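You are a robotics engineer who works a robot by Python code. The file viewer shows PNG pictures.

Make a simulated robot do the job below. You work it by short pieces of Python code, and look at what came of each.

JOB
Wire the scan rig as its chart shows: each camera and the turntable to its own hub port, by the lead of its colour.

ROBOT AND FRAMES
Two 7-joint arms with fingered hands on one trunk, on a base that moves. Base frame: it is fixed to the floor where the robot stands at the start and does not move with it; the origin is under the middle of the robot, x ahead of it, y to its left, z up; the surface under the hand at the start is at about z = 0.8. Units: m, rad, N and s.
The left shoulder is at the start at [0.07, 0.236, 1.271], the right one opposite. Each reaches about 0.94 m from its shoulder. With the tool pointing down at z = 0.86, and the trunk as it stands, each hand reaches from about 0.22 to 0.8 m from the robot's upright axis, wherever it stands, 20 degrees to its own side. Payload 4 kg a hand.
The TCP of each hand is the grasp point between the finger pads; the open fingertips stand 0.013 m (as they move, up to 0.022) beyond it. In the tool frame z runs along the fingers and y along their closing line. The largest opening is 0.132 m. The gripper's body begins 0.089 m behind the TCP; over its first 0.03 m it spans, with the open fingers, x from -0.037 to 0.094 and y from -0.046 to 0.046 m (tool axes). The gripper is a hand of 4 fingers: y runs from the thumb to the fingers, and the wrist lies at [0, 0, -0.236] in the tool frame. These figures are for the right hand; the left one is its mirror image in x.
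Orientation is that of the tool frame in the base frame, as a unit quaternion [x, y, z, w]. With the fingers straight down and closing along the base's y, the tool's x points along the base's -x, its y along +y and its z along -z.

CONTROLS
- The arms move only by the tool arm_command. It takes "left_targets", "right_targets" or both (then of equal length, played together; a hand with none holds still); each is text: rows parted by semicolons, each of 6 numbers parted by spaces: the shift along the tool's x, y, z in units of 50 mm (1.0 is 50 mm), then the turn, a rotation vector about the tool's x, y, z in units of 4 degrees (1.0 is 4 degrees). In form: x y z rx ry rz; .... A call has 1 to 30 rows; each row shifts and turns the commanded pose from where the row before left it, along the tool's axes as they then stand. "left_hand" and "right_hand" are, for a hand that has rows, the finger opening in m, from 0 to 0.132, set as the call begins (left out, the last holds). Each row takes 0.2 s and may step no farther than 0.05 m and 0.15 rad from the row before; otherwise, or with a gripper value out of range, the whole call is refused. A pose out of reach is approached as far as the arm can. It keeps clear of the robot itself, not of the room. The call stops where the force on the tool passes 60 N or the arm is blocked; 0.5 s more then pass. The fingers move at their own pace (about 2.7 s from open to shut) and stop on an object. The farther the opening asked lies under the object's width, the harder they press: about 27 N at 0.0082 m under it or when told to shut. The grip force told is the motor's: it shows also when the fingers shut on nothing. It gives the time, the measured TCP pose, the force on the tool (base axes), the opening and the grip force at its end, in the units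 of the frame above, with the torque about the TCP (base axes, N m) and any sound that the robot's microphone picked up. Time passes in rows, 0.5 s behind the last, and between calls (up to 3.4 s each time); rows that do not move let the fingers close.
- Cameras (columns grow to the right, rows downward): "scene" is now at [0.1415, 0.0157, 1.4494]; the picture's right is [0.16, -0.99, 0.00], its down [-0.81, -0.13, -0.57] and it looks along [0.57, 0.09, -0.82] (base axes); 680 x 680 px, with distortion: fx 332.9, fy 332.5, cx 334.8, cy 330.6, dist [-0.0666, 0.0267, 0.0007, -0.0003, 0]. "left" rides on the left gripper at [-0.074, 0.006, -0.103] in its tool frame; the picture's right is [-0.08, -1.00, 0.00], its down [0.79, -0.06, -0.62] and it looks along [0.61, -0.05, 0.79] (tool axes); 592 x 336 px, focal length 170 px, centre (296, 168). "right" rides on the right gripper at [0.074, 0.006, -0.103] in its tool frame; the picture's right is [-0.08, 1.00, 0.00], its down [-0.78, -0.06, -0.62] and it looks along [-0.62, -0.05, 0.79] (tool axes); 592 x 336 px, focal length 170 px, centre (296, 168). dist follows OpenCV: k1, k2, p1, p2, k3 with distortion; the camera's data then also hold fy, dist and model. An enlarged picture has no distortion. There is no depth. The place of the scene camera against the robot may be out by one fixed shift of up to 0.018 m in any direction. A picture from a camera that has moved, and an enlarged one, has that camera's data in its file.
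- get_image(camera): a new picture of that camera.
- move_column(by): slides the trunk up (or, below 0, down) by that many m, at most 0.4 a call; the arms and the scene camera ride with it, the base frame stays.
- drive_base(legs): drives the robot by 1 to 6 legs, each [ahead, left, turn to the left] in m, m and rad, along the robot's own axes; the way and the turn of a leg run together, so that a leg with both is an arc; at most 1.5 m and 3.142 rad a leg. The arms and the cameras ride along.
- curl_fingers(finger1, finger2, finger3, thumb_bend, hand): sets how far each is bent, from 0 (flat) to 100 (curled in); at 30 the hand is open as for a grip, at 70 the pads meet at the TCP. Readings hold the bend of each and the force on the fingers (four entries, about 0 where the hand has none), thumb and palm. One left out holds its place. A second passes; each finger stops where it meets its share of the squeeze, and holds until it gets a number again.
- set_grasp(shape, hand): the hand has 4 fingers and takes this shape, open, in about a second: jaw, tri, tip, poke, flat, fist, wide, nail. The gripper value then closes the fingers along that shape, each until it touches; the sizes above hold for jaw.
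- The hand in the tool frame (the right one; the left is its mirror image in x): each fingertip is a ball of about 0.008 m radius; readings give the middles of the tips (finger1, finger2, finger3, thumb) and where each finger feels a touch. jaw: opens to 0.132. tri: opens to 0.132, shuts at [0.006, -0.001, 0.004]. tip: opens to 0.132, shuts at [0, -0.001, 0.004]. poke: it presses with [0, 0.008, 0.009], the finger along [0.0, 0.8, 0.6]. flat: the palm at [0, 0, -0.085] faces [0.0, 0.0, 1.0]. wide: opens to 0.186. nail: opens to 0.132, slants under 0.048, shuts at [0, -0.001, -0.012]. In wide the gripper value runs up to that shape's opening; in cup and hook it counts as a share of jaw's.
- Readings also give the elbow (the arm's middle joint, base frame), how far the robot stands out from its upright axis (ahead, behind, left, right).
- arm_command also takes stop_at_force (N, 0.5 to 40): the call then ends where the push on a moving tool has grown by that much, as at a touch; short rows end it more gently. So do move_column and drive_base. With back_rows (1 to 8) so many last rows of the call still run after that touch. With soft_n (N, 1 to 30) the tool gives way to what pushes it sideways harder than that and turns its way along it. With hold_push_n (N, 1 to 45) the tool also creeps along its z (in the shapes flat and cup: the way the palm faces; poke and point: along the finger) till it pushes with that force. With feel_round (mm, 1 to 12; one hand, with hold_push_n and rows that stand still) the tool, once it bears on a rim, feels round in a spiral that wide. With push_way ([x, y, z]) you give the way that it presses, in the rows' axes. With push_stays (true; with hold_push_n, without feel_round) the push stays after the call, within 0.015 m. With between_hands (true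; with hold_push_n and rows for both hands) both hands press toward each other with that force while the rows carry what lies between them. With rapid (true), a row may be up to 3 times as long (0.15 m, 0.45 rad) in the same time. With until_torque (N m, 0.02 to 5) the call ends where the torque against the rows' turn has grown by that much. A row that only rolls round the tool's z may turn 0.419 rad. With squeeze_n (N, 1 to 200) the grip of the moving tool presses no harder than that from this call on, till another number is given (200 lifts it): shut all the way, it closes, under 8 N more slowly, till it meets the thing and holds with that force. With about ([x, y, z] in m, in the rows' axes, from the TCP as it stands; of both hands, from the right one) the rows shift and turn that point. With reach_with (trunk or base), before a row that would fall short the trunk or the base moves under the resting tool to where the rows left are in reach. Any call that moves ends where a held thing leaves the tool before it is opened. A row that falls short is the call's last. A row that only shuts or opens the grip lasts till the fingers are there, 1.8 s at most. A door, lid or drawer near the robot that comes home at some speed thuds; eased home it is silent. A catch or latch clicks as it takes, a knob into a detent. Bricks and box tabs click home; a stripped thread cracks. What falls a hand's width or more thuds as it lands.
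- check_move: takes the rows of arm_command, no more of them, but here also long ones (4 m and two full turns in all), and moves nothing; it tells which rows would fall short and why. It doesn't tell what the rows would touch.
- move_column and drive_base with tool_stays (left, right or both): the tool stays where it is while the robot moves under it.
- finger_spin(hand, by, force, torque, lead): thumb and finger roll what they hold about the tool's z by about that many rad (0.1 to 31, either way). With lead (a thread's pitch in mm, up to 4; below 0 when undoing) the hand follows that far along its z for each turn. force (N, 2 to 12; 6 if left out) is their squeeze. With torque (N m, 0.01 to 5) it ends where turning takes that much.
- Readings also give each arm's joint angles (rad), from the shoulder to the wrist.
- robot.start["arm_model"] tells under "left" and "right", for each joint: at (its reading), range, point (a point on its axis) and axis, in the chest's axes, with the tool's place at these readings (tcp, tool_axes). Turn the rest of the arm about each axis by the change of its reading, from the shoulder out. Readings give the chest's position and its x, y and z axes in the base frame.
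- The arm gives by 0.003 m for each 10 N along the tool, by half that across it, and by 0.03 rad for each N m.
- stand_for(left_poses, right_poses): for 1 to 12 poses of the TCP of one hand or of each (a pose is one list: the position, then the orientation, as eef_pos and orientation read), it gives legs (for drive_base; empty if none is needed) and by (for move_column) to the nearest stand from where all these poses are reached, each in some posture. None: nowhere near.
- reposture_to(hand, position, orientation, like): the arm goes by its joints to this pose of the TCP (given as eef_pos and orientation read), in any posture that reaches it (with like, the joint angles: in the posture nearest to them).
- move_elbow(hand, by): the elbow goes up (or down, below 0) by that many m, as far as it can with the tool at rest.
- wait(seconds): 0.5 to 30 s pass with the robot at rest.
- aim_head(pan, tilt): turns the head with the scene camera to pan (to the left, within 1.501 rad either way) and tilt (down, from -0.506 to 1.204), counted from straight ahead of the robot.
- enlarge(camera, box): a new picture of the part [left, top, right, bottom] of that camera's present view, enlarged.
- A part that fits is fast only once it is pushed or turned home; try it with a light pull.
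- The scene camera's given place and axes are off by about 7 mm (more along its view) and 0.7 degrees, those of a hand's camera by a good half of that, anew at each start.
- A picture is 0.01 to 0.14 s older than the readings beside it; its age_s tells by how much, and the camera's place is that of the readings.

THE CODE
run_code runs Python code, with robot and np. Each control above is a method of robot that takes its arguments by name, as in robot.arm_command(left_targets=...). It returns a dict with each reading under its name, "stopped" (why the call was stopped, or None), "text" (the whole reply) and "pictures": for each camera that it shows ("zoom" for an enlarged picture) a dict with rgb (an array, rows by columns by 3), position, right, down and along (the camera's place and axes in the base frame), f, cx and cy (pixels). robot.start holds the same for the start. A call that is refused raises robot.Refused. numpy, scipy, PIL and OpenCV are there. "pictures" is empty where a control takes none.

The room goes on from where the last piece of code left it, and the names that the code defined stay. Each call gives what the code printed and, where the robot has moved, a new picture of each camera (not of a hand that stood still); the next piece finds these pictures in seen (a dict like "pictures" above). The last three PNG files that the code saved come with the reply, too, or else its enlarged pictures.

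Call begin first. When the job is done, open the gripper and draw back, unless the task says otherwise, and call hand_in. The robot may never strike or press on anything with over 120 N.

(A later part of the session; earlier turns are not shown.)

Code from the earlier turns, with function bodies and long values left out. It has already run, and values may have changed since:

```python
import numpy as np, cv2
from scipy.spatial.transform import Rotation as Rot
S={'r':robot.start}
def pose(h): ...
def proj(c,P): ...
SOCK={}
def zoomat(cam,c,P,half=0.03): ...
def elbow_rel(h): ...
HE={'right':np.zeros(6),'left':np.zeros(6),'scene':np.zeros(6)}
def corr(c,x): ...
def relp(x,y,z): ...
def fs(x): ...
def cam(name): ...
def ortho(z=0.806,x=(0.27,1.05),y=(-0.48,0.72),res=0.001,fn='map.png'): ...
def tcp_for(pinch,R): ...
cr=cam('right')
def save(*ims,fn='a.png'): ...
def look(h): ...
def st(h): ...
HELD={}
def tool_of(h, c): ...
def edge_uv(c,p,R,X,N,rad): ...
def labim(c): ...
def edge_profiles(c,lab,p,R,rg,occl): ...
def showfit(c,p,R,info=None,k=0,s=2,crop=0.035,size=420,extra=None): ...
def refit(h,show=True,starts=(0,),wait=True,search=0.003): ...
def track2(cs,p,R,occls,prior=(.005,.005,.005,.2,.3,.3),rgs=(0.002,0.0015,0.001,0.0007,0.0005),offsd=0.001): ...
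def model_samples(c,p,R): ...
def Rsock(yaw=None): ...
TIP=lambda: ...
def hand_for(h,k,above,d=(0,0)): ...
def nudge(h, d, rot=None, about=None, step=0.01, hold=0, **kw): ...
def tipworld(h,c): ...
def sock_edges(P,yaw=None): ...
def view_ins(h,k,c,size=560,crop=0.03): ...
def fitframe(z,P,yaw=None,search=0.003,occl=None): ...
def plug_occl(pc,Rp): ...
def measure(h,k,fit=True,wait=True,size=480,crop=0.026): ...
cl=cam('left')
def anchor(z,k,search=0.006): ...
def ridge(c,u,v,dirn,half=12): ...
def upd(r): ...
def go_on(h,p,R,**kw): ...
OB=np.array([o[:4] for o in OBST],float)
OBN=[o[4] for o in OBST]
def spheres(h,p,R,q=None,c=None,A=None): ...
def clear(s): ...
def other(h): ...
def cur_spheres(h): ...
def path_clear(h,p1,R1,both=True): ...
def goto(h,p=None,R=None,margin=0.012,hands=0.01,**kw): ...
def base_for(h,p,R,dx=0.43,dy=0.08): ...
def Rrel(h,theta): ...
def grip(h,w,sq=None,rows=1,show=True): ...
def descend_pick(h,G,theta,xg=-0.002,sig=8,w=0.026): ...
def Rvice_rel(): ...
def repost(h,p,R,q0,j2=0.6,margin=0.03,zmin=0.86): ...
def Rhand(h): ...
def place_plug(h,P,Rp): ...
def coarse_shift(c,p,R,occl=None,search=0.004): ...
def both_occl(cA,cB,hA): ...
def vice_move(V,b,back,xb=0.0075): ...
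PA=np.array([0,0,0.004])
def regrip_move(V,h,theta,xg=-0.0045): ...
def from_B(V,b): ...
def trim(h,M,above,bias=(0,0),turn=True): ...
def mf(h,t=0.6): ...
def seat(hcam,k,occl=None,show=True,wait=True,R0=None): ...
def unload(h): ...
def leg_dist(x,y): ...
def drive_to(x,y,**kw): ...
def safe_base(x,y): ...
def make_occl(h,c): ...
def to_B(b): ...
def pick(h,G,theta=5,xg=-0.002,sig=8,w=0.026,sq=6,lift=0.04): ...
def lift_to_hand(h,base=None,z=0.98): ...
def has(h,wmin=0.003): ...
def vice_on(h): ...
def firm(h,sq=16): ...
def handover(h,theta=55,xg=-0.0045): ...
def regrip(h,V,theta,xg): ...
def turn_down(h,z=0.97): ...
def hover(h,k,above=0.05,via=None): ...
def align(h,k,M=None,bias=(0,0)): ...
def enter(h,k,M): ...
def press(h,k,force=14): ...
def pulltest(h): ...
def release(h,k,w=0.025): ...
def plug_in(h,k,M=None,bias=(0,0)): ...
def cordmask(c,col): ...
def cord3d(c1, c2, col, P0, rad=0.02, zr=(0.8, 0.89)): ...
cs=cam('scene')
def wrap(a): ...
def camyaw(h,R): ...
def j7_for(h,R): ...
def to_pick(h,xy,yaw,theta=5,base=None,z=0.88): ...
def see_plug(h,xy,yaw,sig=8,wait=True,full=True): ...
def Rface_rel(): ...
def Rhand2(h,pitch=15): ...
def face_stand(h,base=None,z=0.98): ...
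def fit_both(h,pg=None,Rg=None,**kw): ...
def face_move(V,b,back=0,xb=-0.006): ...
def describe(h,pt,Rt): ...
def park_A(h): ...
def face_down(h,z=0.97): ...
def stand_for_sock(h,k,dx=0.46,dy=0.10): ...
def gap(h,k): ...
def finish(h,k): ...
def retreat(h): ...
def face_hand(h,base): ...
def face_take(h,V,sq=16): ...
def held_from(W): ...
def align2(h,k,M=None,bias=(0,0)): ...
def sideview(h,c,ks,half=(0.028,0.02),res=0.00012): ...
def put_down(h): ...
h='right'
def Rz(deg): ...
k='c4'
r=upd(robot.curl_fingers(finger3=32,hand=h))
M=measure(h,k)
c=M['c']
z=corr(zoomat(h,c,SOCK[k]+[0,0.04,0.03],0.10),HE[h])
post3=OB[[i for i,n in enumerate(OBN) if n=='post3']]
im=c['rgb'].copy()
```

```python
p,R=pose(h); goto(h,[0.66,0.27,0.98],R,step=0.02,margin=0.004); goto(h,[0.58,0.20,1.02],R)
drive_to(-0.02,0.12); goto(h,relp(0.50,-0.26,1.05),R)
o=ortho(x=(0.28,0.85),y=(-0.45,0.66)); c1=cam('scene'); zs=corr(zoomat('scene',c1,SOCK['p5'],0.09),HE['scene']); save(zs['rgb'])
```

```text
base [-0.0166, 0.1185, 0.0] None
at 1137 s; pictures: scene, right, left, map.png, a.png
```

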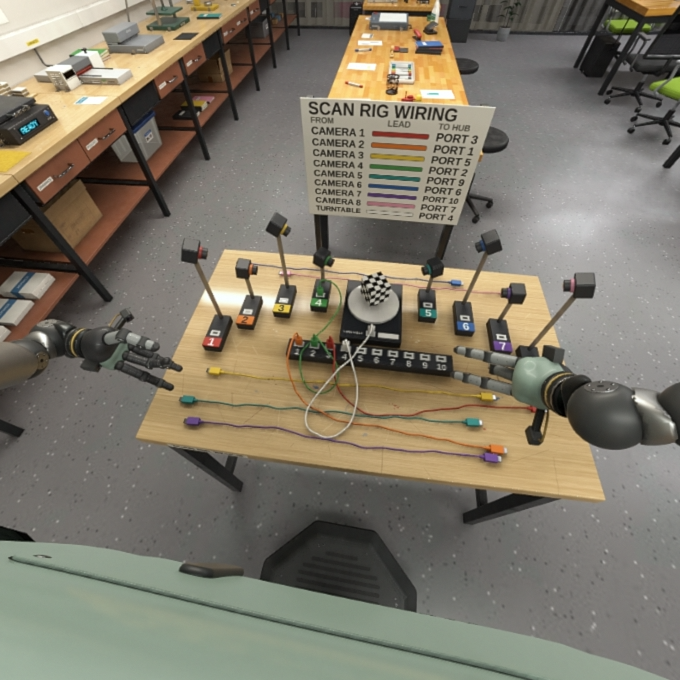

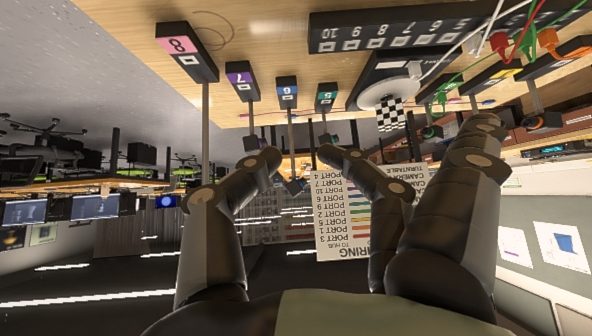

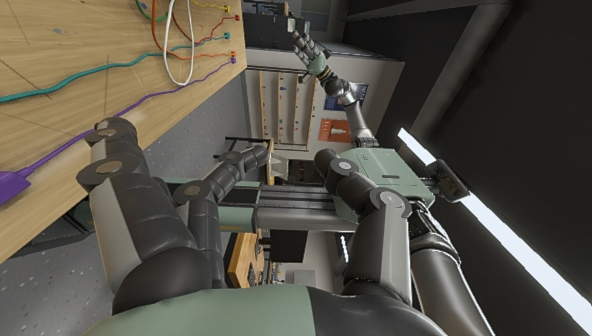

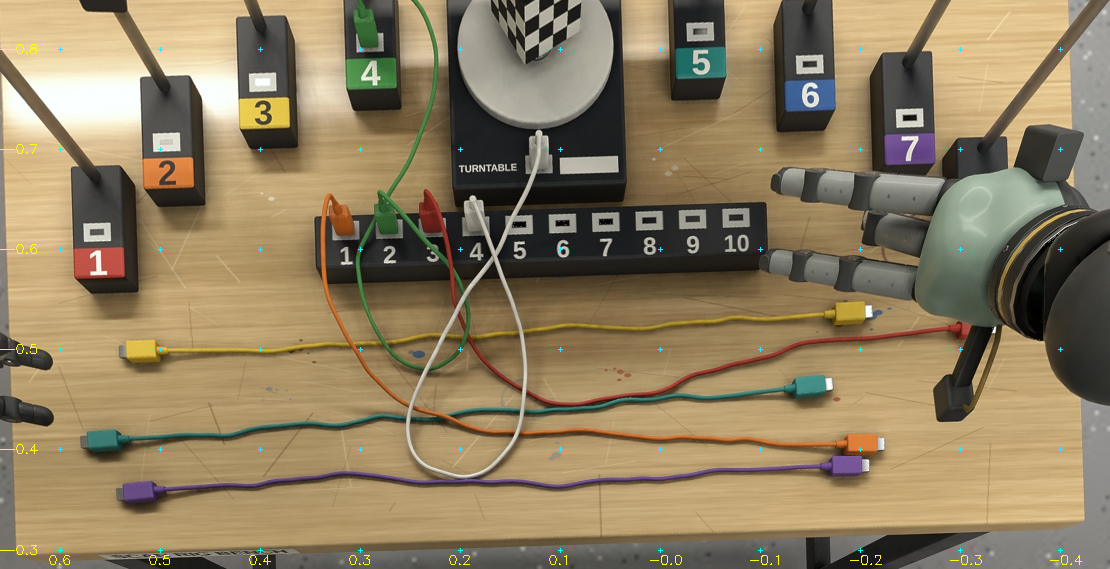

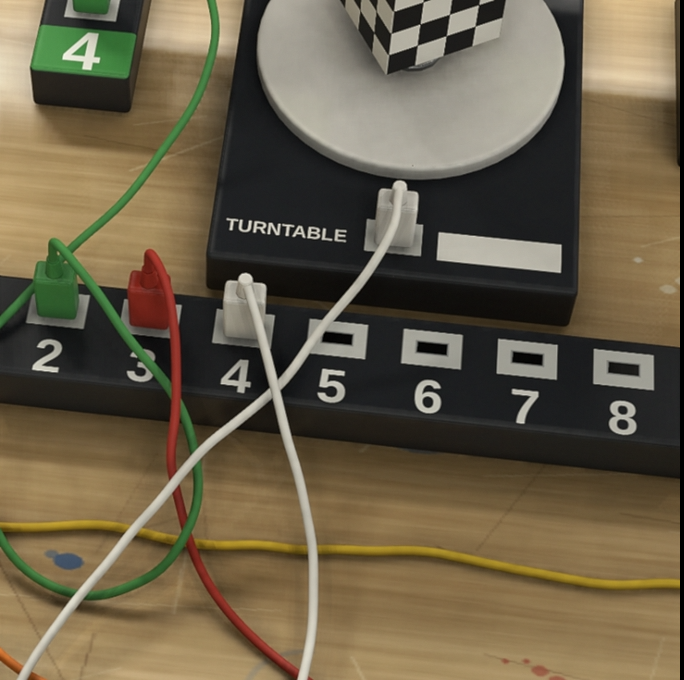

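```python
cs=corr(zoomat('scene',c1,[0.55,0.17,0.83],0.15),HE['scene']); cr0=cam('right'); cr=corr(zoomat('right',cr0,[0.55,0.17,0.83],0.13),HE['right']); cl0=cam('left'); cl=corr(zoomat('left',cl0,[0.52,0.17,0.83],0.13),HE['left'])
save(cs['rgb'],np.vstack([cr['rgb'],cl['rgb']])); print(cs['position'],cr['position'],cl['position'])
```

```text
Traceback (most recent call last):
  File "code136", line 1, in <module>
    cs=corr(zoomat('scene',c1,[0.55,0.17,0.83],0.15),HE['scene']); cr0=cam('right'); cr=corr(zoomat('right',cr0,[0.55,0.17,0.83],0.13),HE['right']); cl0=cam('left'); cl=corr(zoomat('left',cl0,[0.52,0.17,0.83],0.13),HE['left'])
                                                                                        ~~~~^^^^^^^^^^^^^^^^^^^^^^^^^^^^^^^^^^^^^^^^^^^^^^^^^^^^^^^
  File "code20", line 4, in corr
    M=np.c_[c['right'],c['down'],c['along']]; d=dict(c)
            ~^^^^^^^^^
TypeError: 'NoneType' object is not subscriptable
at 1137 s; pictures: 2039_zoom.png
```

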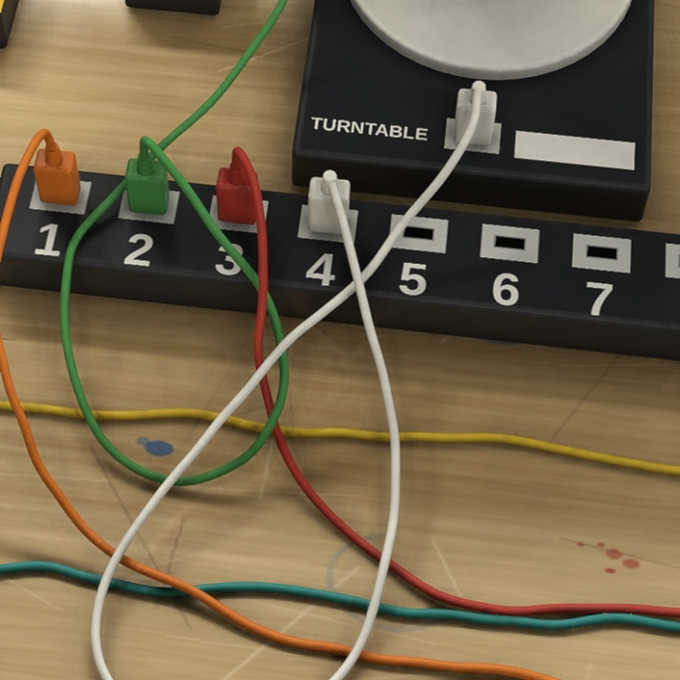

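```python
h='right'; R=Rz(-90)*Rrel(h,0)
goto(h,relp(0.50,-0.14,1.03),R); goto(h,tcp_for(np.array([0.525,0.07,0.90]),R),R,step=0.02); grip(h,0.004,sq=3,rows=3,show=False)
cr0=look('right'); cr=corr(zoomat('right',cr0,[0.57,0.16,0.84],0.09),HE['right']); save(cr['rgb'][::-1,::-1],cr0['rgb'][::-1,::-1])
for x in (0.66,0.645,0.63,0.615,0.60,0.585,0.57,0.55,0.53,0.51):
    g=np.array(np.meshgrid([x],np.arange(0.10,0.26,0.001),np.arange(0.802,0.88,0.001))).reshape(3,-1).T; ok=np.ones(len(g),bool)
    for c in (cs,cr):
        m=cordmask(c,'white'); uv=proj(c,g).astype(int); H,W_=m.shape; ins=(uv[:,0]>=0)&(uv[:,0]<W_)&(uv[:,1]>=0)&(uv[:,1]<H); ok&=ins; ok[ins]&=m[uv[ins,1],uv[ins,0]]
    G_=ok.reshape(len(np.arange(0.802,0.88,0.001)),-1) if False else None
    pts=g[ok]
    from scipy.cluster.hierarchy import fclusterdata
    if len(pts)>2:
        lab=fclusterdata(pts,0.0016,'distance'); print(x,[(pts[lab==l].mean(0)[1:].round(3).tolist(),int((lab==l).sum())) for l in np.unique(lab) if (lab==l).sum()>3])
```

```text
0.66 [([0.12, 0.869], 80), ([0.109, 0.845], 5), ([0.1, 0.848], 5), ([0.128, 0.831], 7), ([0.152, 0.835], 5), ([0.147, 0.842], 4)]
0.645 [([0.124, 0.854], 9), ([0.115, 0.877], 15), ([0.123, 0.869], 30)]
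0.63 [([0.106, 0.808], 99), ([0.149, 0.806], 91)]
0.615 [([0.105, 0.831], 100), ([0.105, 0.813], 81), ([0.134, 0.831], 135), ([0.144, 0.812], 111)]
0.6 [([0.186, 0.852], 17), ([0.177, 0.866], 23), ([0.129, 0.835], 9), ([0.102, 0.814], 17), ([0.102, 0.838], 30), ([0.109, 0.857], 49)]
0.585 [([0.101, 0.828], 16), ([0.225, 0.827], 6), ([0.17, 0.856], 11)]
0.57 [([0.162, 0.851], 34), ([0.168, 0.872], 5), ([0.181, 0.86], 6), ([0.258, 0.858], 4)]
0.55 [([0.138, 0.878], 12), ([0.181, 0.843], 32), ([0.158, 0.861], 10), ([0.155, 0.838], 20)]
0.53 [([0.197, 0.838], 10), ([0.145, 0.829], 15), ([0.154, 0.874], 8)]
0.51 []
at 1148 s; pictures: scene, right, a.png
```

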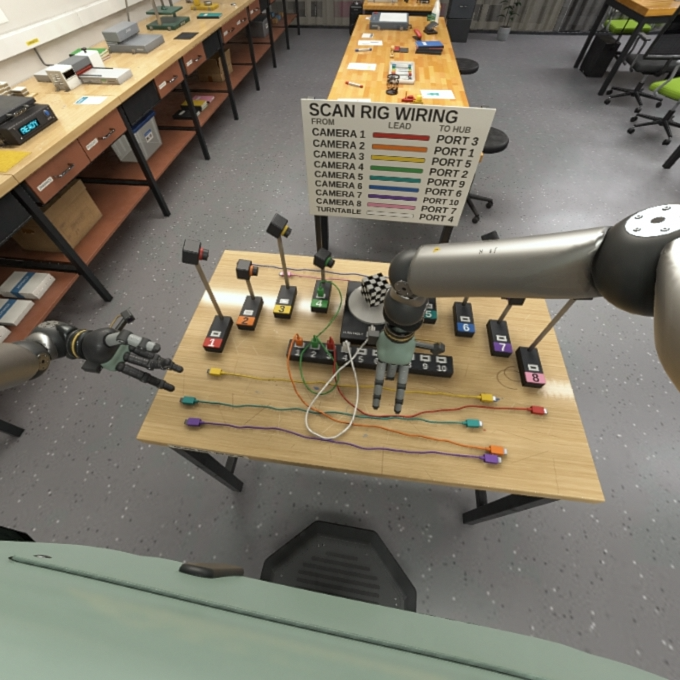

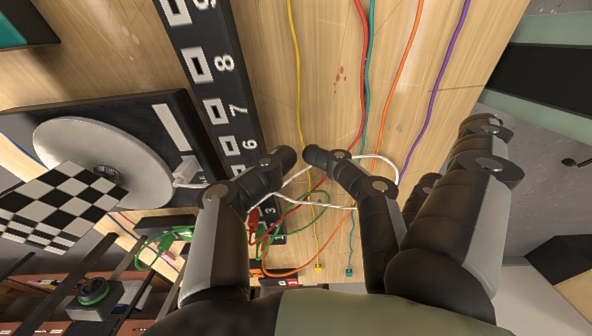

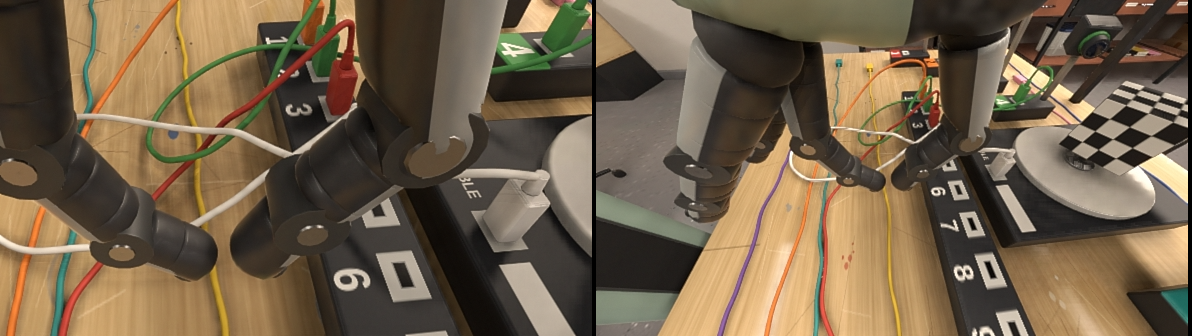

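```python
goto(h,tcp_for(np.array([0.513,0.07,0.822]),R),R,step=0.015)
r=nudge(h,[0,0.19,0],step=0.006,stop_at_force=3); print(r['stopped'],pose(h)[0])
c=look(h); z=corr(zoomat(h,c,[0.58,0.2,0.84],0.09),HE[h]) if False else c
nudge(h,[0,-0.06,0.0],step=0.01); nudge(h,[0,-0.09,0.05],step=0.015); goto(h,[0.50,-0.10,0.98])
c1=cam('scene'); zs=corr(zoomat('scene',c1,[0.55,0.18,0.83],0.14),HE['scene']); save(zs['rgb'],c['rgb'][::-1,::-1])
```

```text
Traceback (most recent call last):
  File "code138", line 2, in <module>
    r=nudge(h,[0,0.19,0],step=0.006,stop_at_force=3); print(r['stopped'],pose(h)[0])
  File "code42", line 9, in nudge
    r=upd(robot.arm_command(**{h+'_targets':fmt(rows)},**kw))
          ~~~~~~~~~~~~~~~~~^^^^^^^^^^^^^^^^^^^^^^^^^^^^^^^^^
Refused: the rows must be a list of 1 to 30 entries
at 1150 s; pictures: scene, right
```

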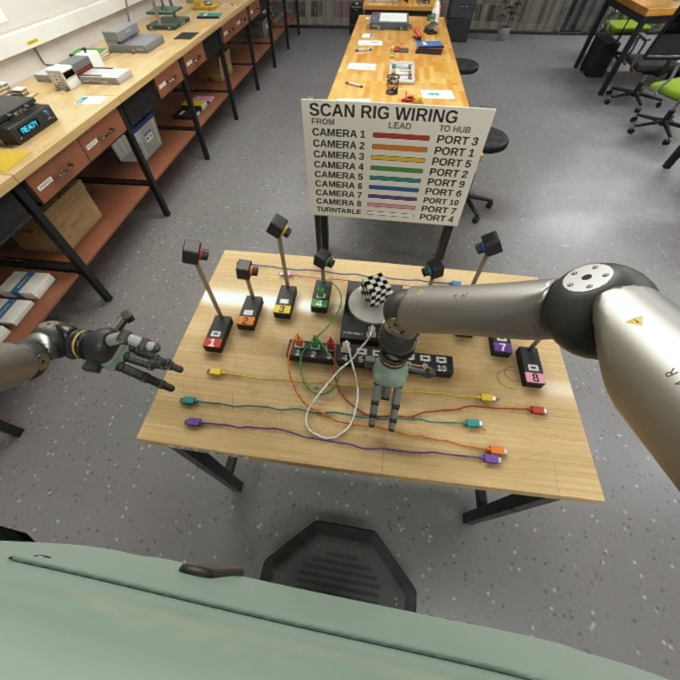

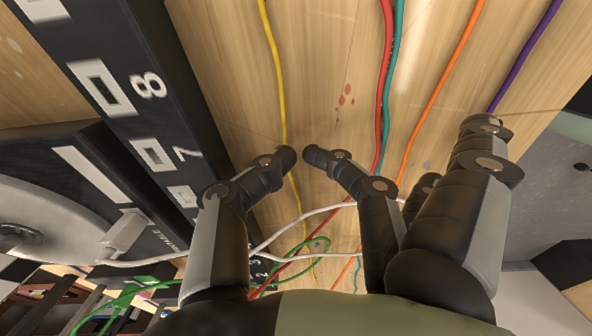

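```python
drive_to(0.0,0.27,tool_stays='right'); print(pose(h)[0],elbow_rel(h))
r=nudge(h,[0.513-pose(h)[0][0],0.19,0],step=0.007,stop_at_force=3); print(r['stopped'],pose(h)[0],elbow_rel(h))
c=look(h)
nudge(h,[0,-0.06,0.0],step=0.01); nudge(h,[0,-0.09,0.05],step=0.015); goto(h,[0.50,0.0,0.98])
c1=cam('scene'); zs=corr(zoomat('scene',c1,[0.55,0.18,0.83],0.14),HE['scene']); save(zs['rgb'],c['rgb'][::-1,::-1])
```

```text
base [0.0013, 0.269, 0.001] None
[0.5142 0.0687 0.8252] [ 0.3853  0.349  -0.08  ]
None [0.5124 0.2598 0.8257] [ 0.3892  0.2141 -0.1289]
at 1168 s; pictures: scene, right, left, a.png
```

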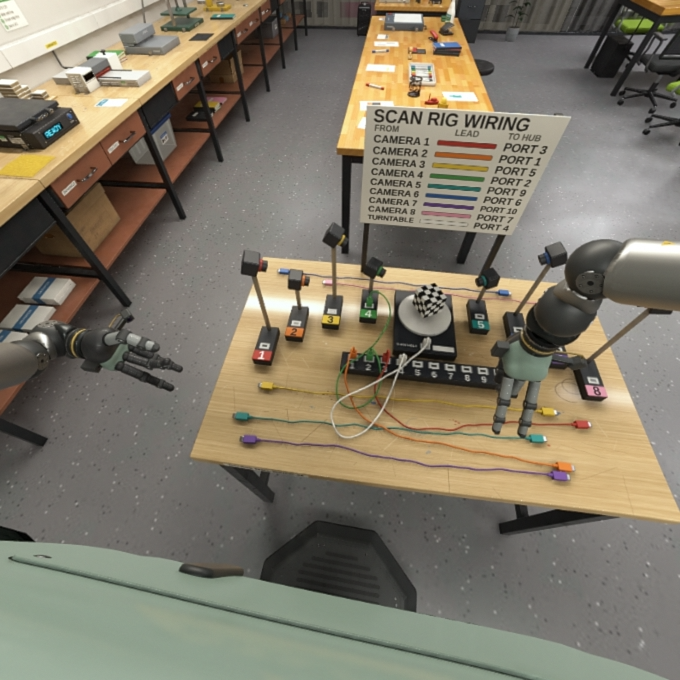

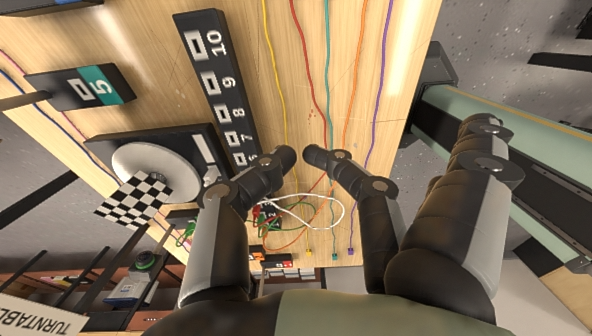

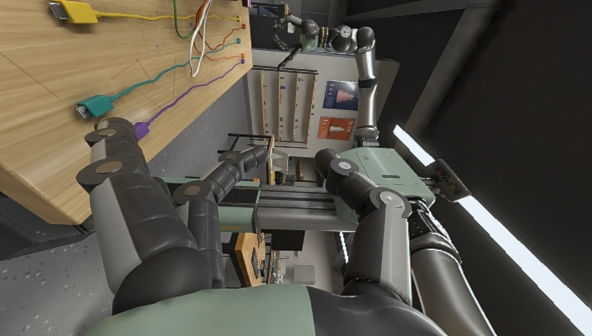

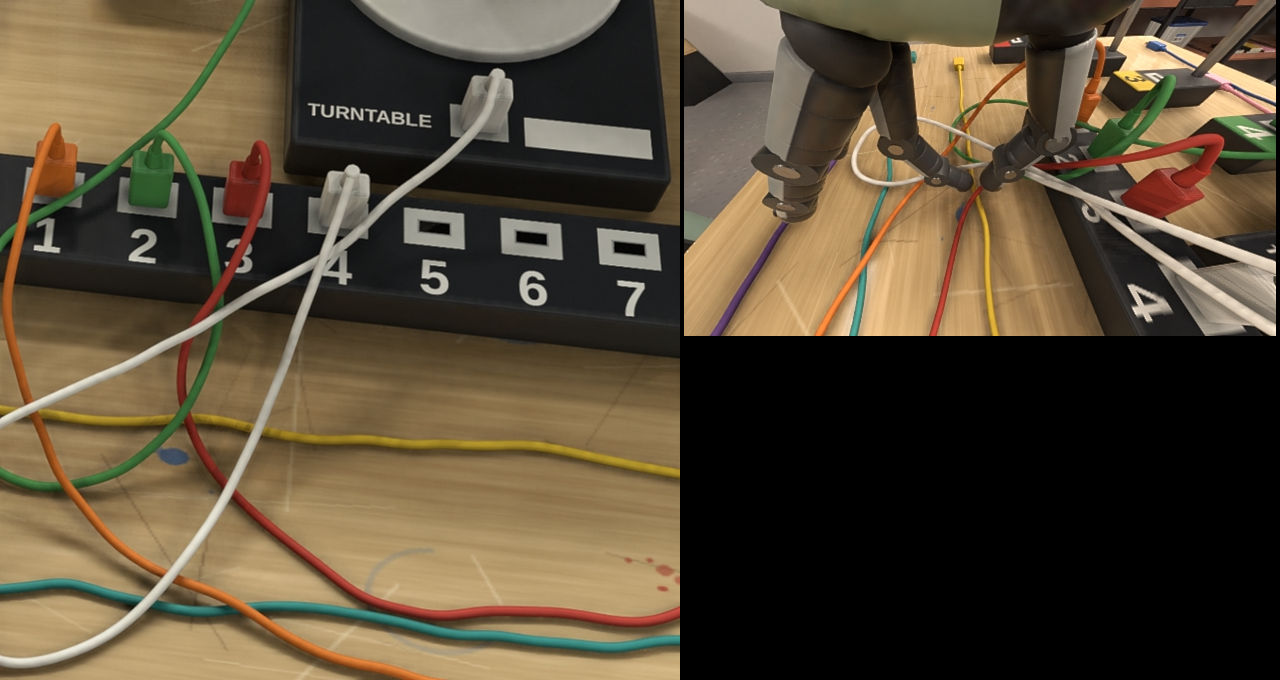

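```python
drive_to(-0.04,0.0); h='right'; to_pick(h,(0.536,-0.19),np.radians(-88)); G=see_plug(h,(0.536,-0.189),np.radians(-88),full=False); save(G['im'])
```

```text
base [-0.0415, -0.0008, -0.007] None
base [0.0489, -0.029, 0.009] None
  q [ 1.42  0.4  -2.13  1.56 -1.03 -0.17 -0.43] elbow [ 0.393   0.3473 -0.0639]
  plug [ 0.5363 -0.1861  0.8052] yaw -87.4 fit 72/102 0.101
at 1178 s; pictures: scene, right, left, a.png
```

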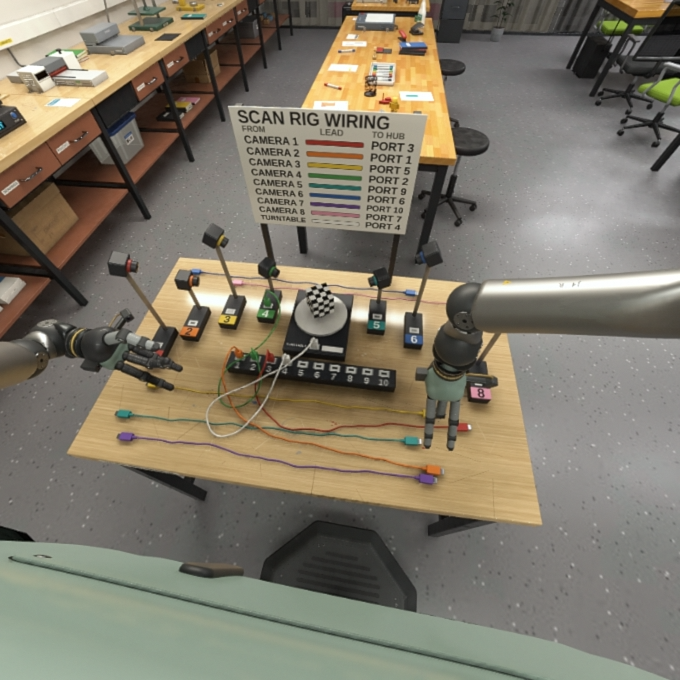

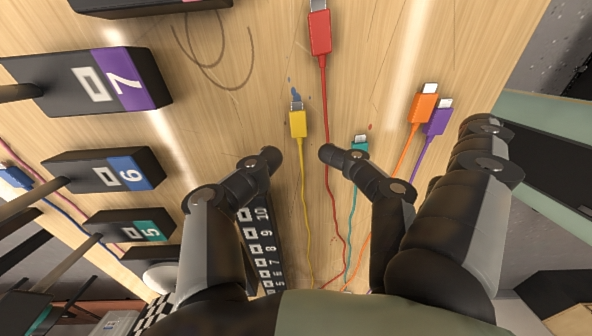

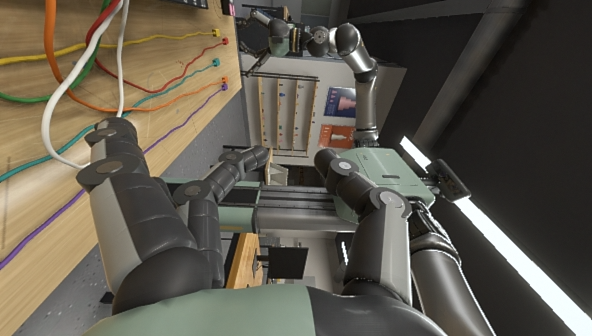

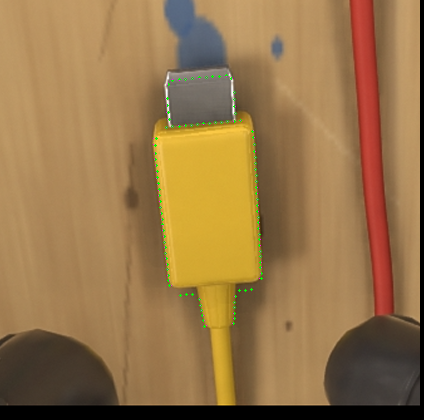

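```python
F=pick(h,G,xg=0.006,w=0.024); save(F['im'],fn='c.png')
W=face_hand(h,(-0.06,0.0))
```

```text
plug [ 0.5384 -0.1879  0.8052] yaw -87.2 fit 78/102 0.036
  touch True [0.03 0.31 1.34] [None, [-0.004, 0.0191, 0.0153], None, None]
  plug [ 0.5377 -0.1871  0.8052] yaw -87.1 fit 54/98 0.111
  in tool [-0.0071 -0.0001  0.0106] theta 5.1 skew -0.4 roll -0.2 tips (mm) [[6.7, -19.6, 5.2], [6.9, 21.9, 8.4]]
  grip right t 1186.5 w 0.0134 g 6.6 tips [-0.0003, 0.0144, 0.0054] [0.0001, -0.0171, 0.0026] ff [0.0, 5.7, 0.1, 0.0, 5.7, 0.0] F [1.0, -0.6, 0.4]
  fit 48/71 0.022  in tool [-0.0061 -0.0007  0.0098] theta 0.4 skew -0.1 roll 1.3 tips (mm) [[5.7, -15.0, 4.8], [6.2, 16.5, 6.9]]
base [-0.0593, 0.0053, -0.001] None
   start 0 0.65 0.047  in tool [-0.0052 -0.0007  0.0083] theta 0.4 skew -0.4 roll 1.6 tips (mm) [[4.8, -15.0, 3.4], [5.4, 16.5, 5.3]]
   start 10 0.64 0.062  in tool [-0.0071 -0.0003  0.0062] theta 8.1 skew -1.0 roll -0.1 tips (mm) [[6.4, -14.8, 1.8], [6.9, 16.7, 4.6]]
   start -10 0.65 0.056  in tool [-0.0053 -0.0007  0.0084] theta 0.5 skew -0.4 roll 1.5 tips (mm) [[4.8, -15.0, 3.4], [5.4, 16.5, 5.4]]
  fit 47/72 0.056  in tool [-0.0053 -0.0007  0.0084] theta 0.5 skew -0.4 roll 1.5 tips (mm) [[4.8, -15.0, 3.4], [5.4, 16.5, 5.4]]
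  two views 69 [61, 39] 0.058 offset [ 1.5 -0.2 -0.5]  in tool [-0.005  -0.0007  0.0082] theta -0.5 skew -0.2 roll 2.5 tips (mm) [[4.7, -15.0, 3.4], [5.2, 16.6, 4.8]]
  two views 65 [57, 31] 0.048 offset [-0.5 -1.5  3.3]  in tool [-0.0046 -0.0003  0.0056] theta 1.6 skew -1.3 roll 1.2 tips (mm) [[3.9, -14.8, 0.6], [5.0, 16.7, 2.7]]
  pinch in plug frame [-5.6 -2.6  1.2]
  pinch [ 0.4182 -0.0312  0.9839] tips [0.0, 0.0138, 0.0054] [0.0003, -0.0144, 0.004] ff [0.0, 0.4, 0.0, 0.0, 6.8, 0.0] F [-1.1, 0.5, 0.7] touch [None, None, None, [-0.0006, -0.0071, 0.0033]]
Traceback (most recent call last):
  File "code141", line 2, in <module>
    W=face_hand(h,(-0.06,0.0))
  File "code97", line 12, in face_hand
    W=face_take(h,V2); t=np.array(S['r'][b+'_fingertips']); print('  tips apart',round(t[1,1]-t[3,1],4))
  File "code97", line 18, in face_take
    if not has(b): st(b); raise Halt('not taken')
                          ^^^^^^^^^^^^^^^^^^^^^^^
Halt: not taken
at 1216 s; pictures: scene, right, left, c.png, a.png, b.png
```

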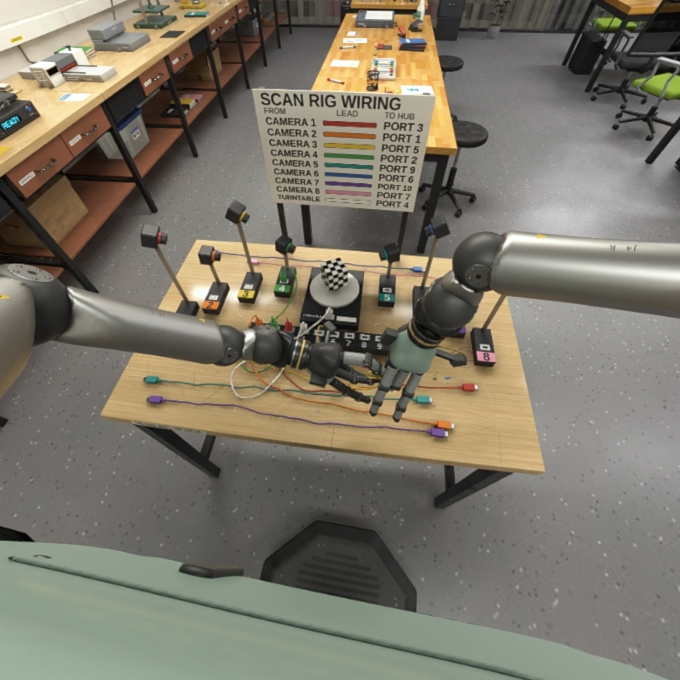

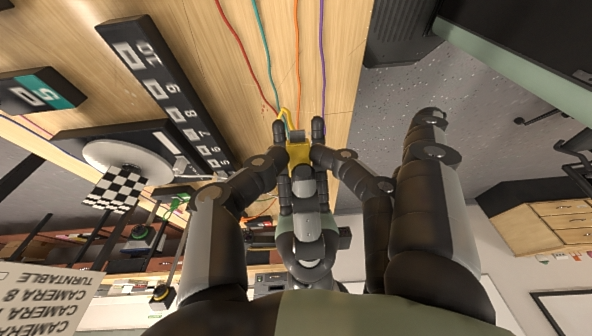

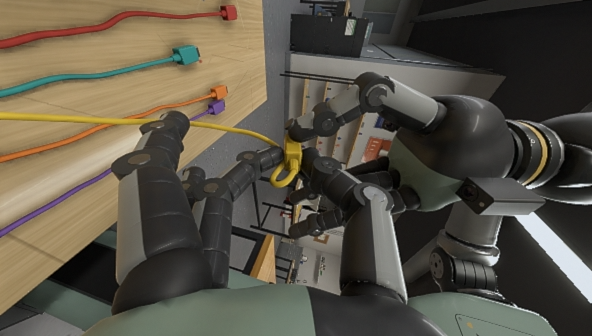

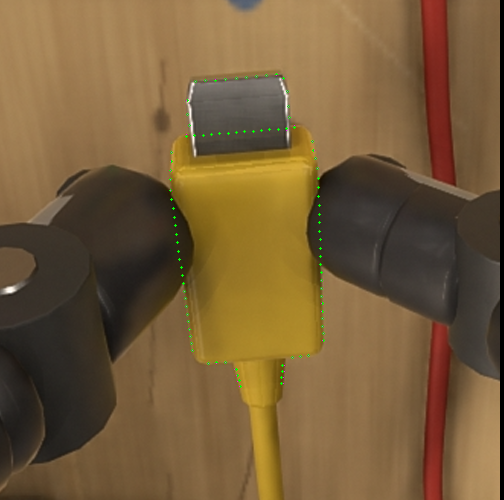

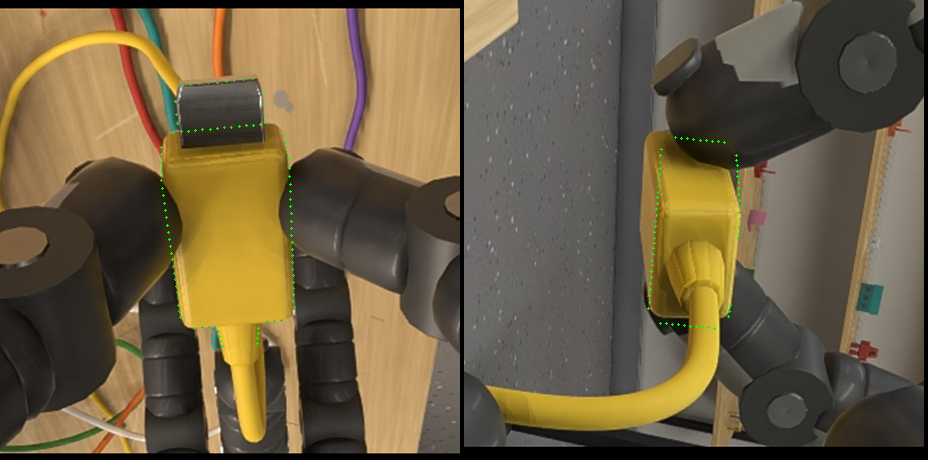

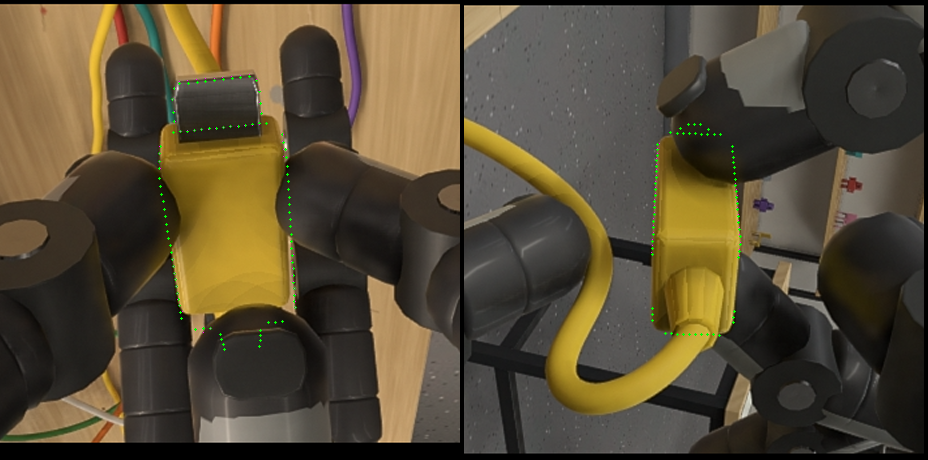

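```python
b='left'; grip(b,0.034,rows=3); p,R=pose(h); Rg=R*HELD[h][1]; ax=Rg.apply([1,0,0])
nudge(b,-0.058*ax,step=0.01); st(h)
HELD[h]=held_from(F); refit(h,show=False,starts=(0,10,-10)); V=fit_both(h,search=0.004); save(*V['ims'])
```

```text
grip left t 1217.7 w 0.0359 g 0.0 tips [-0.0004, 0.0259, 0.0048] [-0.0001, -0.0259, 0.0026] ff [0.1, 0.0, 0.0, 0.1, 0.1, 0.1] F [0.0, -0.1, -0.4]
  pinch [ 0.4203 -0.0423  0.9867] tips [-0.0005, 0.0139, 0.0055] [0.0001, -0.0171, 0.0026] ff [0.0, 5.8, 0.0, 0.1, 5.7, 0.0] F [-0.5, -0.7, -0.7] touch [None, [0.0001, 0.0082, 0.0048], None, [0.0002, -0.0102, 0.0049]]
   start 0 0.73 0.038  in tool [-0.0052 -0.0009  0.0091] theta -2.4 skew 0.1 roll 2.7 tips (mm) [[4.9, -14.6, 4.1], [5.6, 16.5, 5.5]]
   start 10 0.60 0.055  in tool [-0.0072 -0.0004  0.0064] theta 6.9 skew -0.9 roll 0.3 tips (mm) [[6.3, -14.4, 1.8], [7.0, 16.6, 4.6]]
   start -10 0.74 0.031  in tool [-0.0059 -0.0007  0.0072] theta -16.0 skew 1.1 roll 2.7 tips (mm) [[5.9, -14.5, 0.8], [6.7, 16.6, 2.0]]
  fit 43/58 0.031  in tool [-0.0059 -0.0007  0.0072] theta -16.0 skew 1.1 roll 2.7 tips (mm) [[5.9, -14.5, 0.8], [6.7, 16.6, 2.0]]
  two views 60 [52, 33] 0.06 offset [ 1.4  0.2 -0.3]  in tool [-0.0065 -0.0007  0.008 ] theta -14.7 skew 0.2 roll 1.1 tips (mm) [[6.5, -14.6, 1.2], [7.7, 16.5, 3.2]]
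at 1221 s; pictures: scene, left, a.png
```

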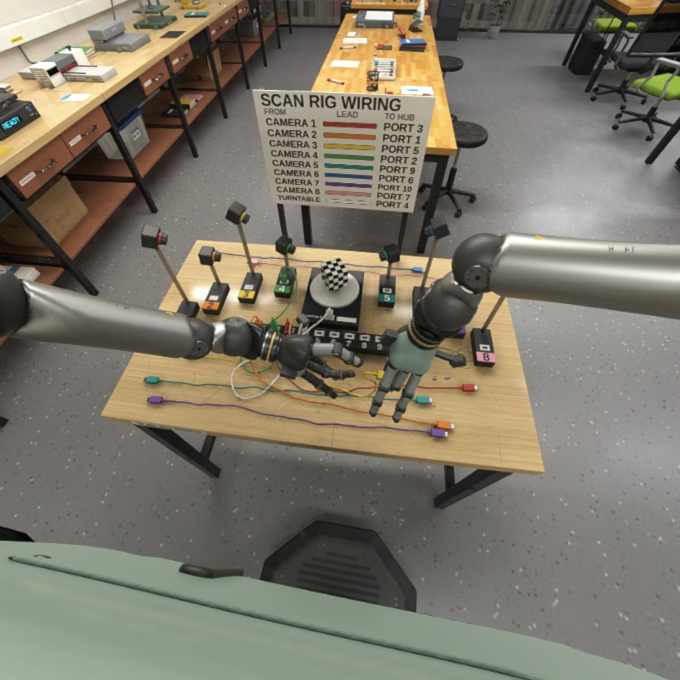

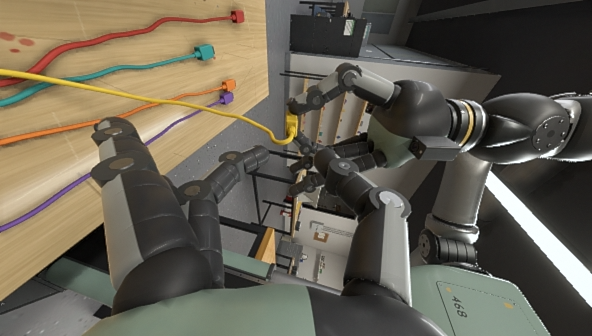

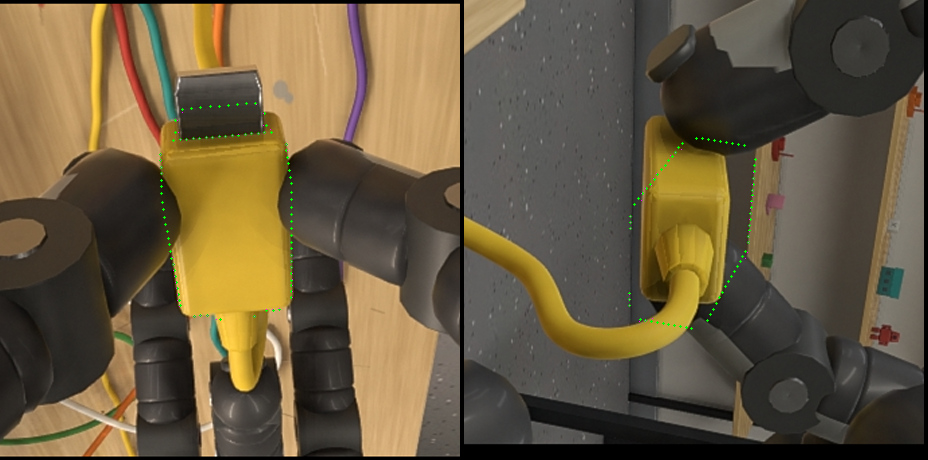

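```python
drive_to(-0.11,-0.17); st(h)
def fit_multi(h,base,ths=(0,6,-6,12),dzs=(0,0.002,-0.002),search=0.003):
    # two-view fit from several starts round the prior `base` (plug pose in the holding tool)
    b=other(h); cA=look(h); cB=cam(b); tp,tR=tool_of(h,cA); pt,Rt=base; pg0,Rg0=tp+tR.apply(pt),tR*Rt
    zA=corr(zoomat(h,cA,pg0,0.034),HE[h]); zB=corr(zoomat(b,cB,pg0,0.034),HE[b]); oc=both_occl(cA,cB,h); piv=tp+tR.apply(PA); res=[]
    for th in ths:
      for dz in dzs:
        Q=Rot.from_rotvec(Rg0.apply([0,np.radians(th),0])); Rg=Q*Rg0; pg=piv+Q.apply(pg0-piv)+zA['along']*dz
        pg=pg+coarse_shift(zA,pg,Rg,oc,0.002); dB=coarse_shift(zB,pg,Rg,oc,search); zB2=dict(zB,position=zB['position']-dB)
        p_,R_,info=track2([zA,zB2],pg,Rg,[oc,oc],rgs=(0.001,0.0007,0.0005),offsd=0.001)
        res.append((info['inl'],th,dz,p_,R_,info,dB))
    res.sort(key=lambda a:-a[0])
    for r_ in res[:4]: print('   ',r_[0],r_[1],r_[2],r_[5]['n'],((r_[5]['off'][1]-r_[6])*1000).round(1),end=''); describe(h,tR.inv().apply(r_[3]-tp),tR.inv()*r_[4])
    _,th,dz,p_,R_,info,dB=res[0]; offB=info['off'][1]-dB; b0,bR=tool_of(b,cB); d=p_-cB['position']; d/=np.linalg.norm(d); al=offB@d; off=offB-d*(al-np.clip(al,-0.001,0.001)); bp=b0+off
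    ims=[showfit(zA,p_,R_,info,0,crop=0.035,size=460),showfit(info['cs'][1],p_,R_,info,1,crop=0.035,size=460)]
    return dict(p=p_,R=R_,inA=(tR.inv().apply(p_-tp),tR.inv()*R_),inB=(bR.inv().apply(p_-bp),bR.inv()*R_),toolA=(tp,tR),toolB=(bp,bR),ims=ims,info=info,off=off,cB=cB)
V=fit_multi(h,held_from(F)); save(*V['ims'])
```

```text
base [-0.108, -0.1733, -0.007] None
  pinch [ 0.3677 -0.2163  0.9858] tips [-0.0005, 0.0139, 0.0055] [0.0001, -0.0171, 0.0026] ff [0.0, 5.6, 0.0, 0.0, 5.7, 0.0] F [1.3, 0.5, 0.1] touch [None, [0.0007, 0.008, 0.0045], None, [-0.0004, -0.0098, 0.0041]]
    97 0 -0.002 [70, 43] [-1.6 -0.6  0.3]  in tool [-0.0058 -0.0008  0.0102] theta 2.3 skew -0.1 roll 2.3 tips (mm) [[5.1, -14.5, 5.5], [5.6, 16.6, 7.2]]
    95 0 0 [71, 43] [-2.3 -3.2 -0.5]  in tool [-0.0058 -0.0008  0.0103] theta 2.2 skew -0.1 roll 1.9 tips (mm) [[5.1, -14.6, 5.5], [5.6, 16.5, 7.4]]
    83 6 0.002 [66, 45] [ -1.8 -12.3  -3.9]  in tool [-0.0061 -0.0008  0.0107] theta 3.1 skew -0.1 roll 1.6 tips (mm) [[5.3, -14.6, 5.9], [5.8, 16.5, 7.9]]
    70 6 0 [65, 43] [ 1.9 -3.2  0.5]  in tool [-0.0063 -0.0008  0.0087] theta 5.0 skew -0.1 roll 2.6 tips (mm) [[5.4, -14.6, 4.3], [5.8, 16.5, 5.9]]
at 1223 s; pictures: scene, right, left, a.png
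```

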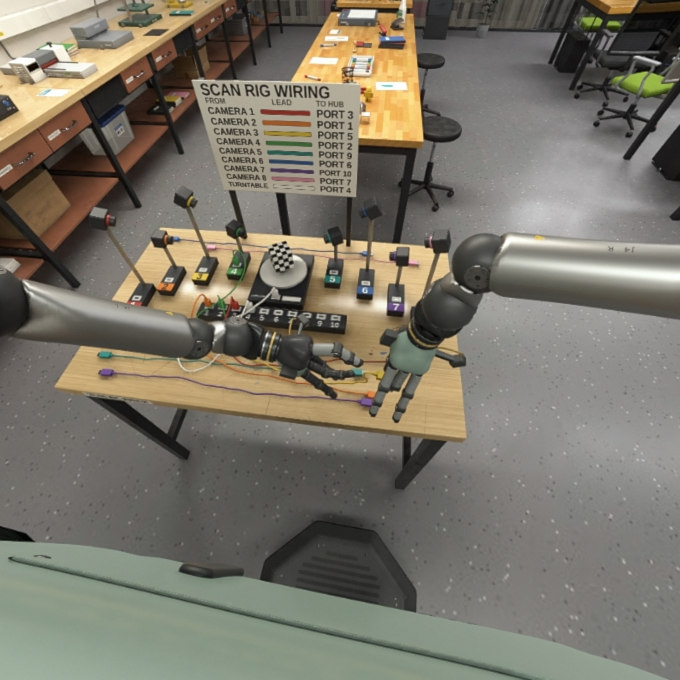

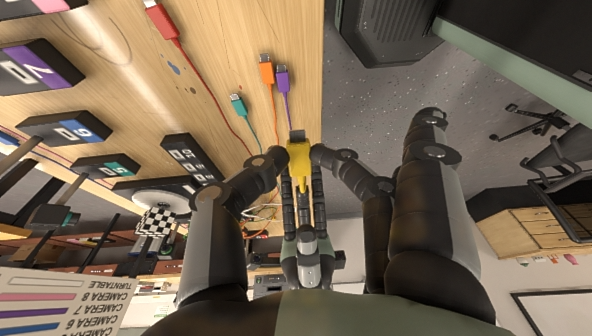

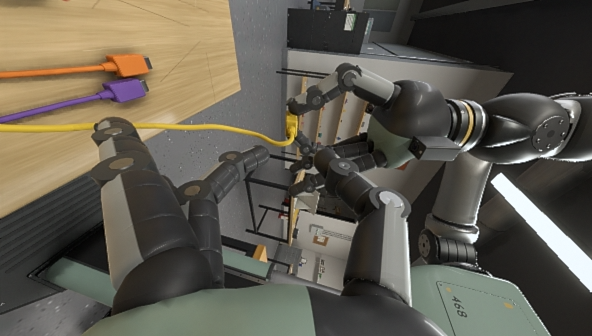

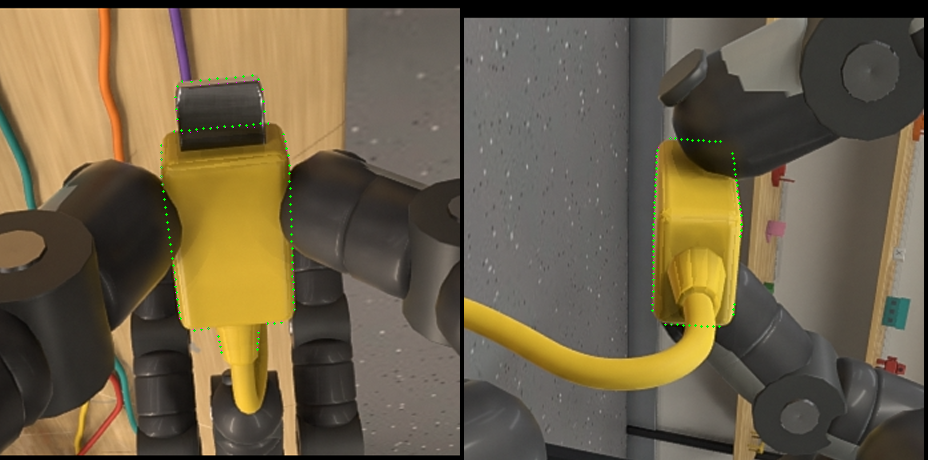

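```python
HELD[h]=V['inA']
def face_side(V,b,side=0.015):
    bp,bR=V['toolB']; P=bp+bR.apply(PA); RB=V['R']*Rface_rel(); ey=V['R'].apply([0,1,0]); ey=ey*np.sign(ey@(V['cB']['position']-V['p']))
    t1=V['p']+V['R'].apply([-0.060,0,0])+ey*side
    nudge(b,t1-P,rot=(RB*bR.inv()).as_rotvec(),about=P,step=0.01)
    nudge(b,V['R'].apply([0.038,0,0]),step=0.01); nudge(b,-ey*side,step=0.005); nudge(b,V['R'].apply([0.016,0,0]),step=0.006)
face_side(V,b)
V2=fit_multi(h,HELD[h],ths=(0,5,-5),dzs=(0,-0.002)); loc=V2['inB'][1].inv().apply(PA-V2['inB'][0]); print('  pinch in plug frame',(loc*1000).round(1)); save(*V2['ims'])
```

```text
79 0 0 [61, 33] [-0.2 -1.  -0.4]  in tool [-0.0051 -0.0008  0.0093] theta 0.6 skew -0.3 roll 2.2 tips (mm) [[4.5, -14.5, 4.4], [5.2, 16.6, 6.1]]
    78 0 -0.002 [56, 35] [-0.7  0.9  0.1]  in tool [-0.0057 -0.0008  0.0092] theta -0.2 skew -0.2 roll 2.3 tips (mm) [[5.1, -14.5, 4.3], [5.9, 16.6, 5.9]]
    69 -5 0 [57, 36] [-3.3 -2.1 -1. ]  in tool [-0.0056 -0.0008  0.0092] theta -0.7 skew -0.3 roll 2.2 tips (mm) [[5.1, -14.5, 4.2], [5.9, 16.6, 5.9]]
    65 5 0 [59, 43] [ 3.9  1.5 -0.4]  in tool [-0.006  -0.0007  0.0095] theta 6.6 skew -0.5 roll 1.1 tips (mm) [[4.8, -14.6, 4.9], [5.4, 16.5, 7.2]]
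  pinch in plug frame [-6.7 -0.   0.5]
at 1228 s; pictures: scene, left, a.png
```

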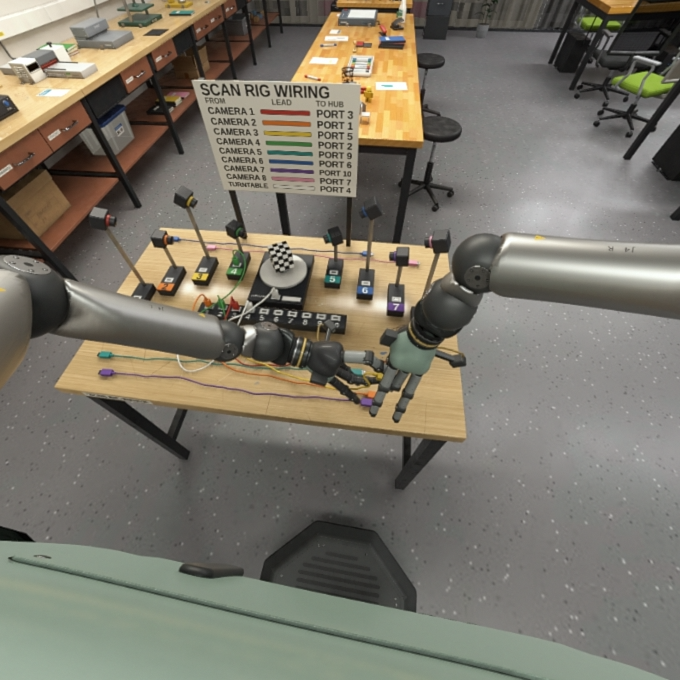

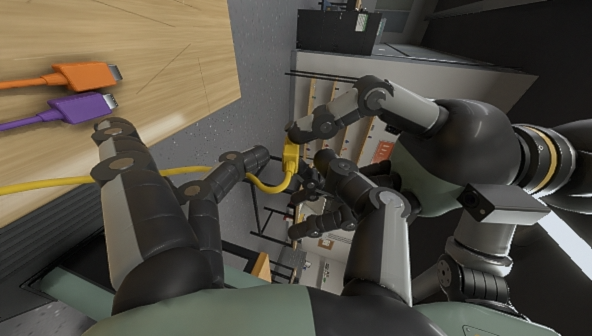

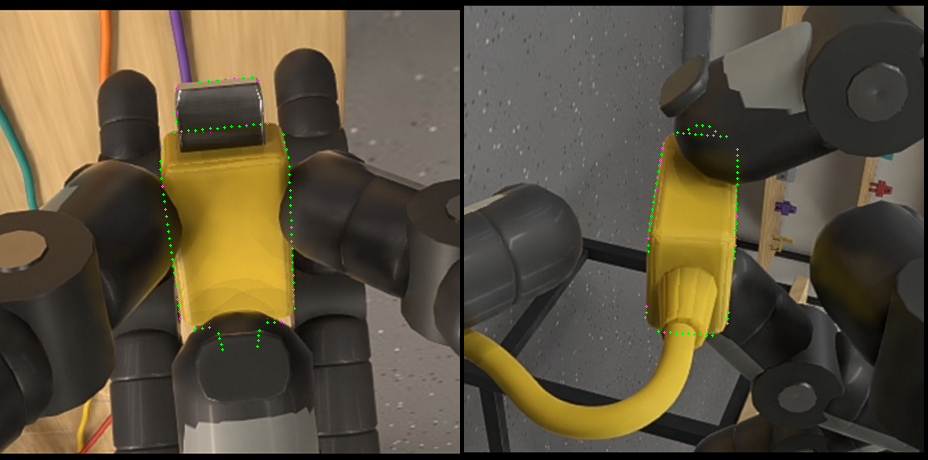

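```python
W=face_take(h,V2); t=np.array(S['r'][b+'_fingertips']); print('  tips apart',round(t[1,1]-t[3,1],4))
h='left'; drive_to(-0.10,-0.02); face_down(h); F=refit(h,search=0.001); save(W['im'],F['im'])
```

```text
idle [16.0, 68.0, 1.0, 68.0] [0.0, 14.8, 0.0, 0.1, 14.7, 0.1]
  fit 36/44 0.052  face grip: pinch in plug (mm) [-7.7  0.9 -1. ] axis lean x,y 4.0 -2.9 twist -0.7
  tips apart 0.0232
base [-0.1004, -0.0189, -0.005] None
  q [ 1.54  0.27 -1.97  1.55 -1.23  0.01 -0.24] elbow [ 0.4074  0.3014 -0.0191]
  fit 36/43 0.045  face grip: pinch in plug (mm) [-7.7  1.3 -1. ] axis lean x,y 5.7 -3.8 twist -0.5
at 1255 s; pictures: scene, right, left, a.png
```

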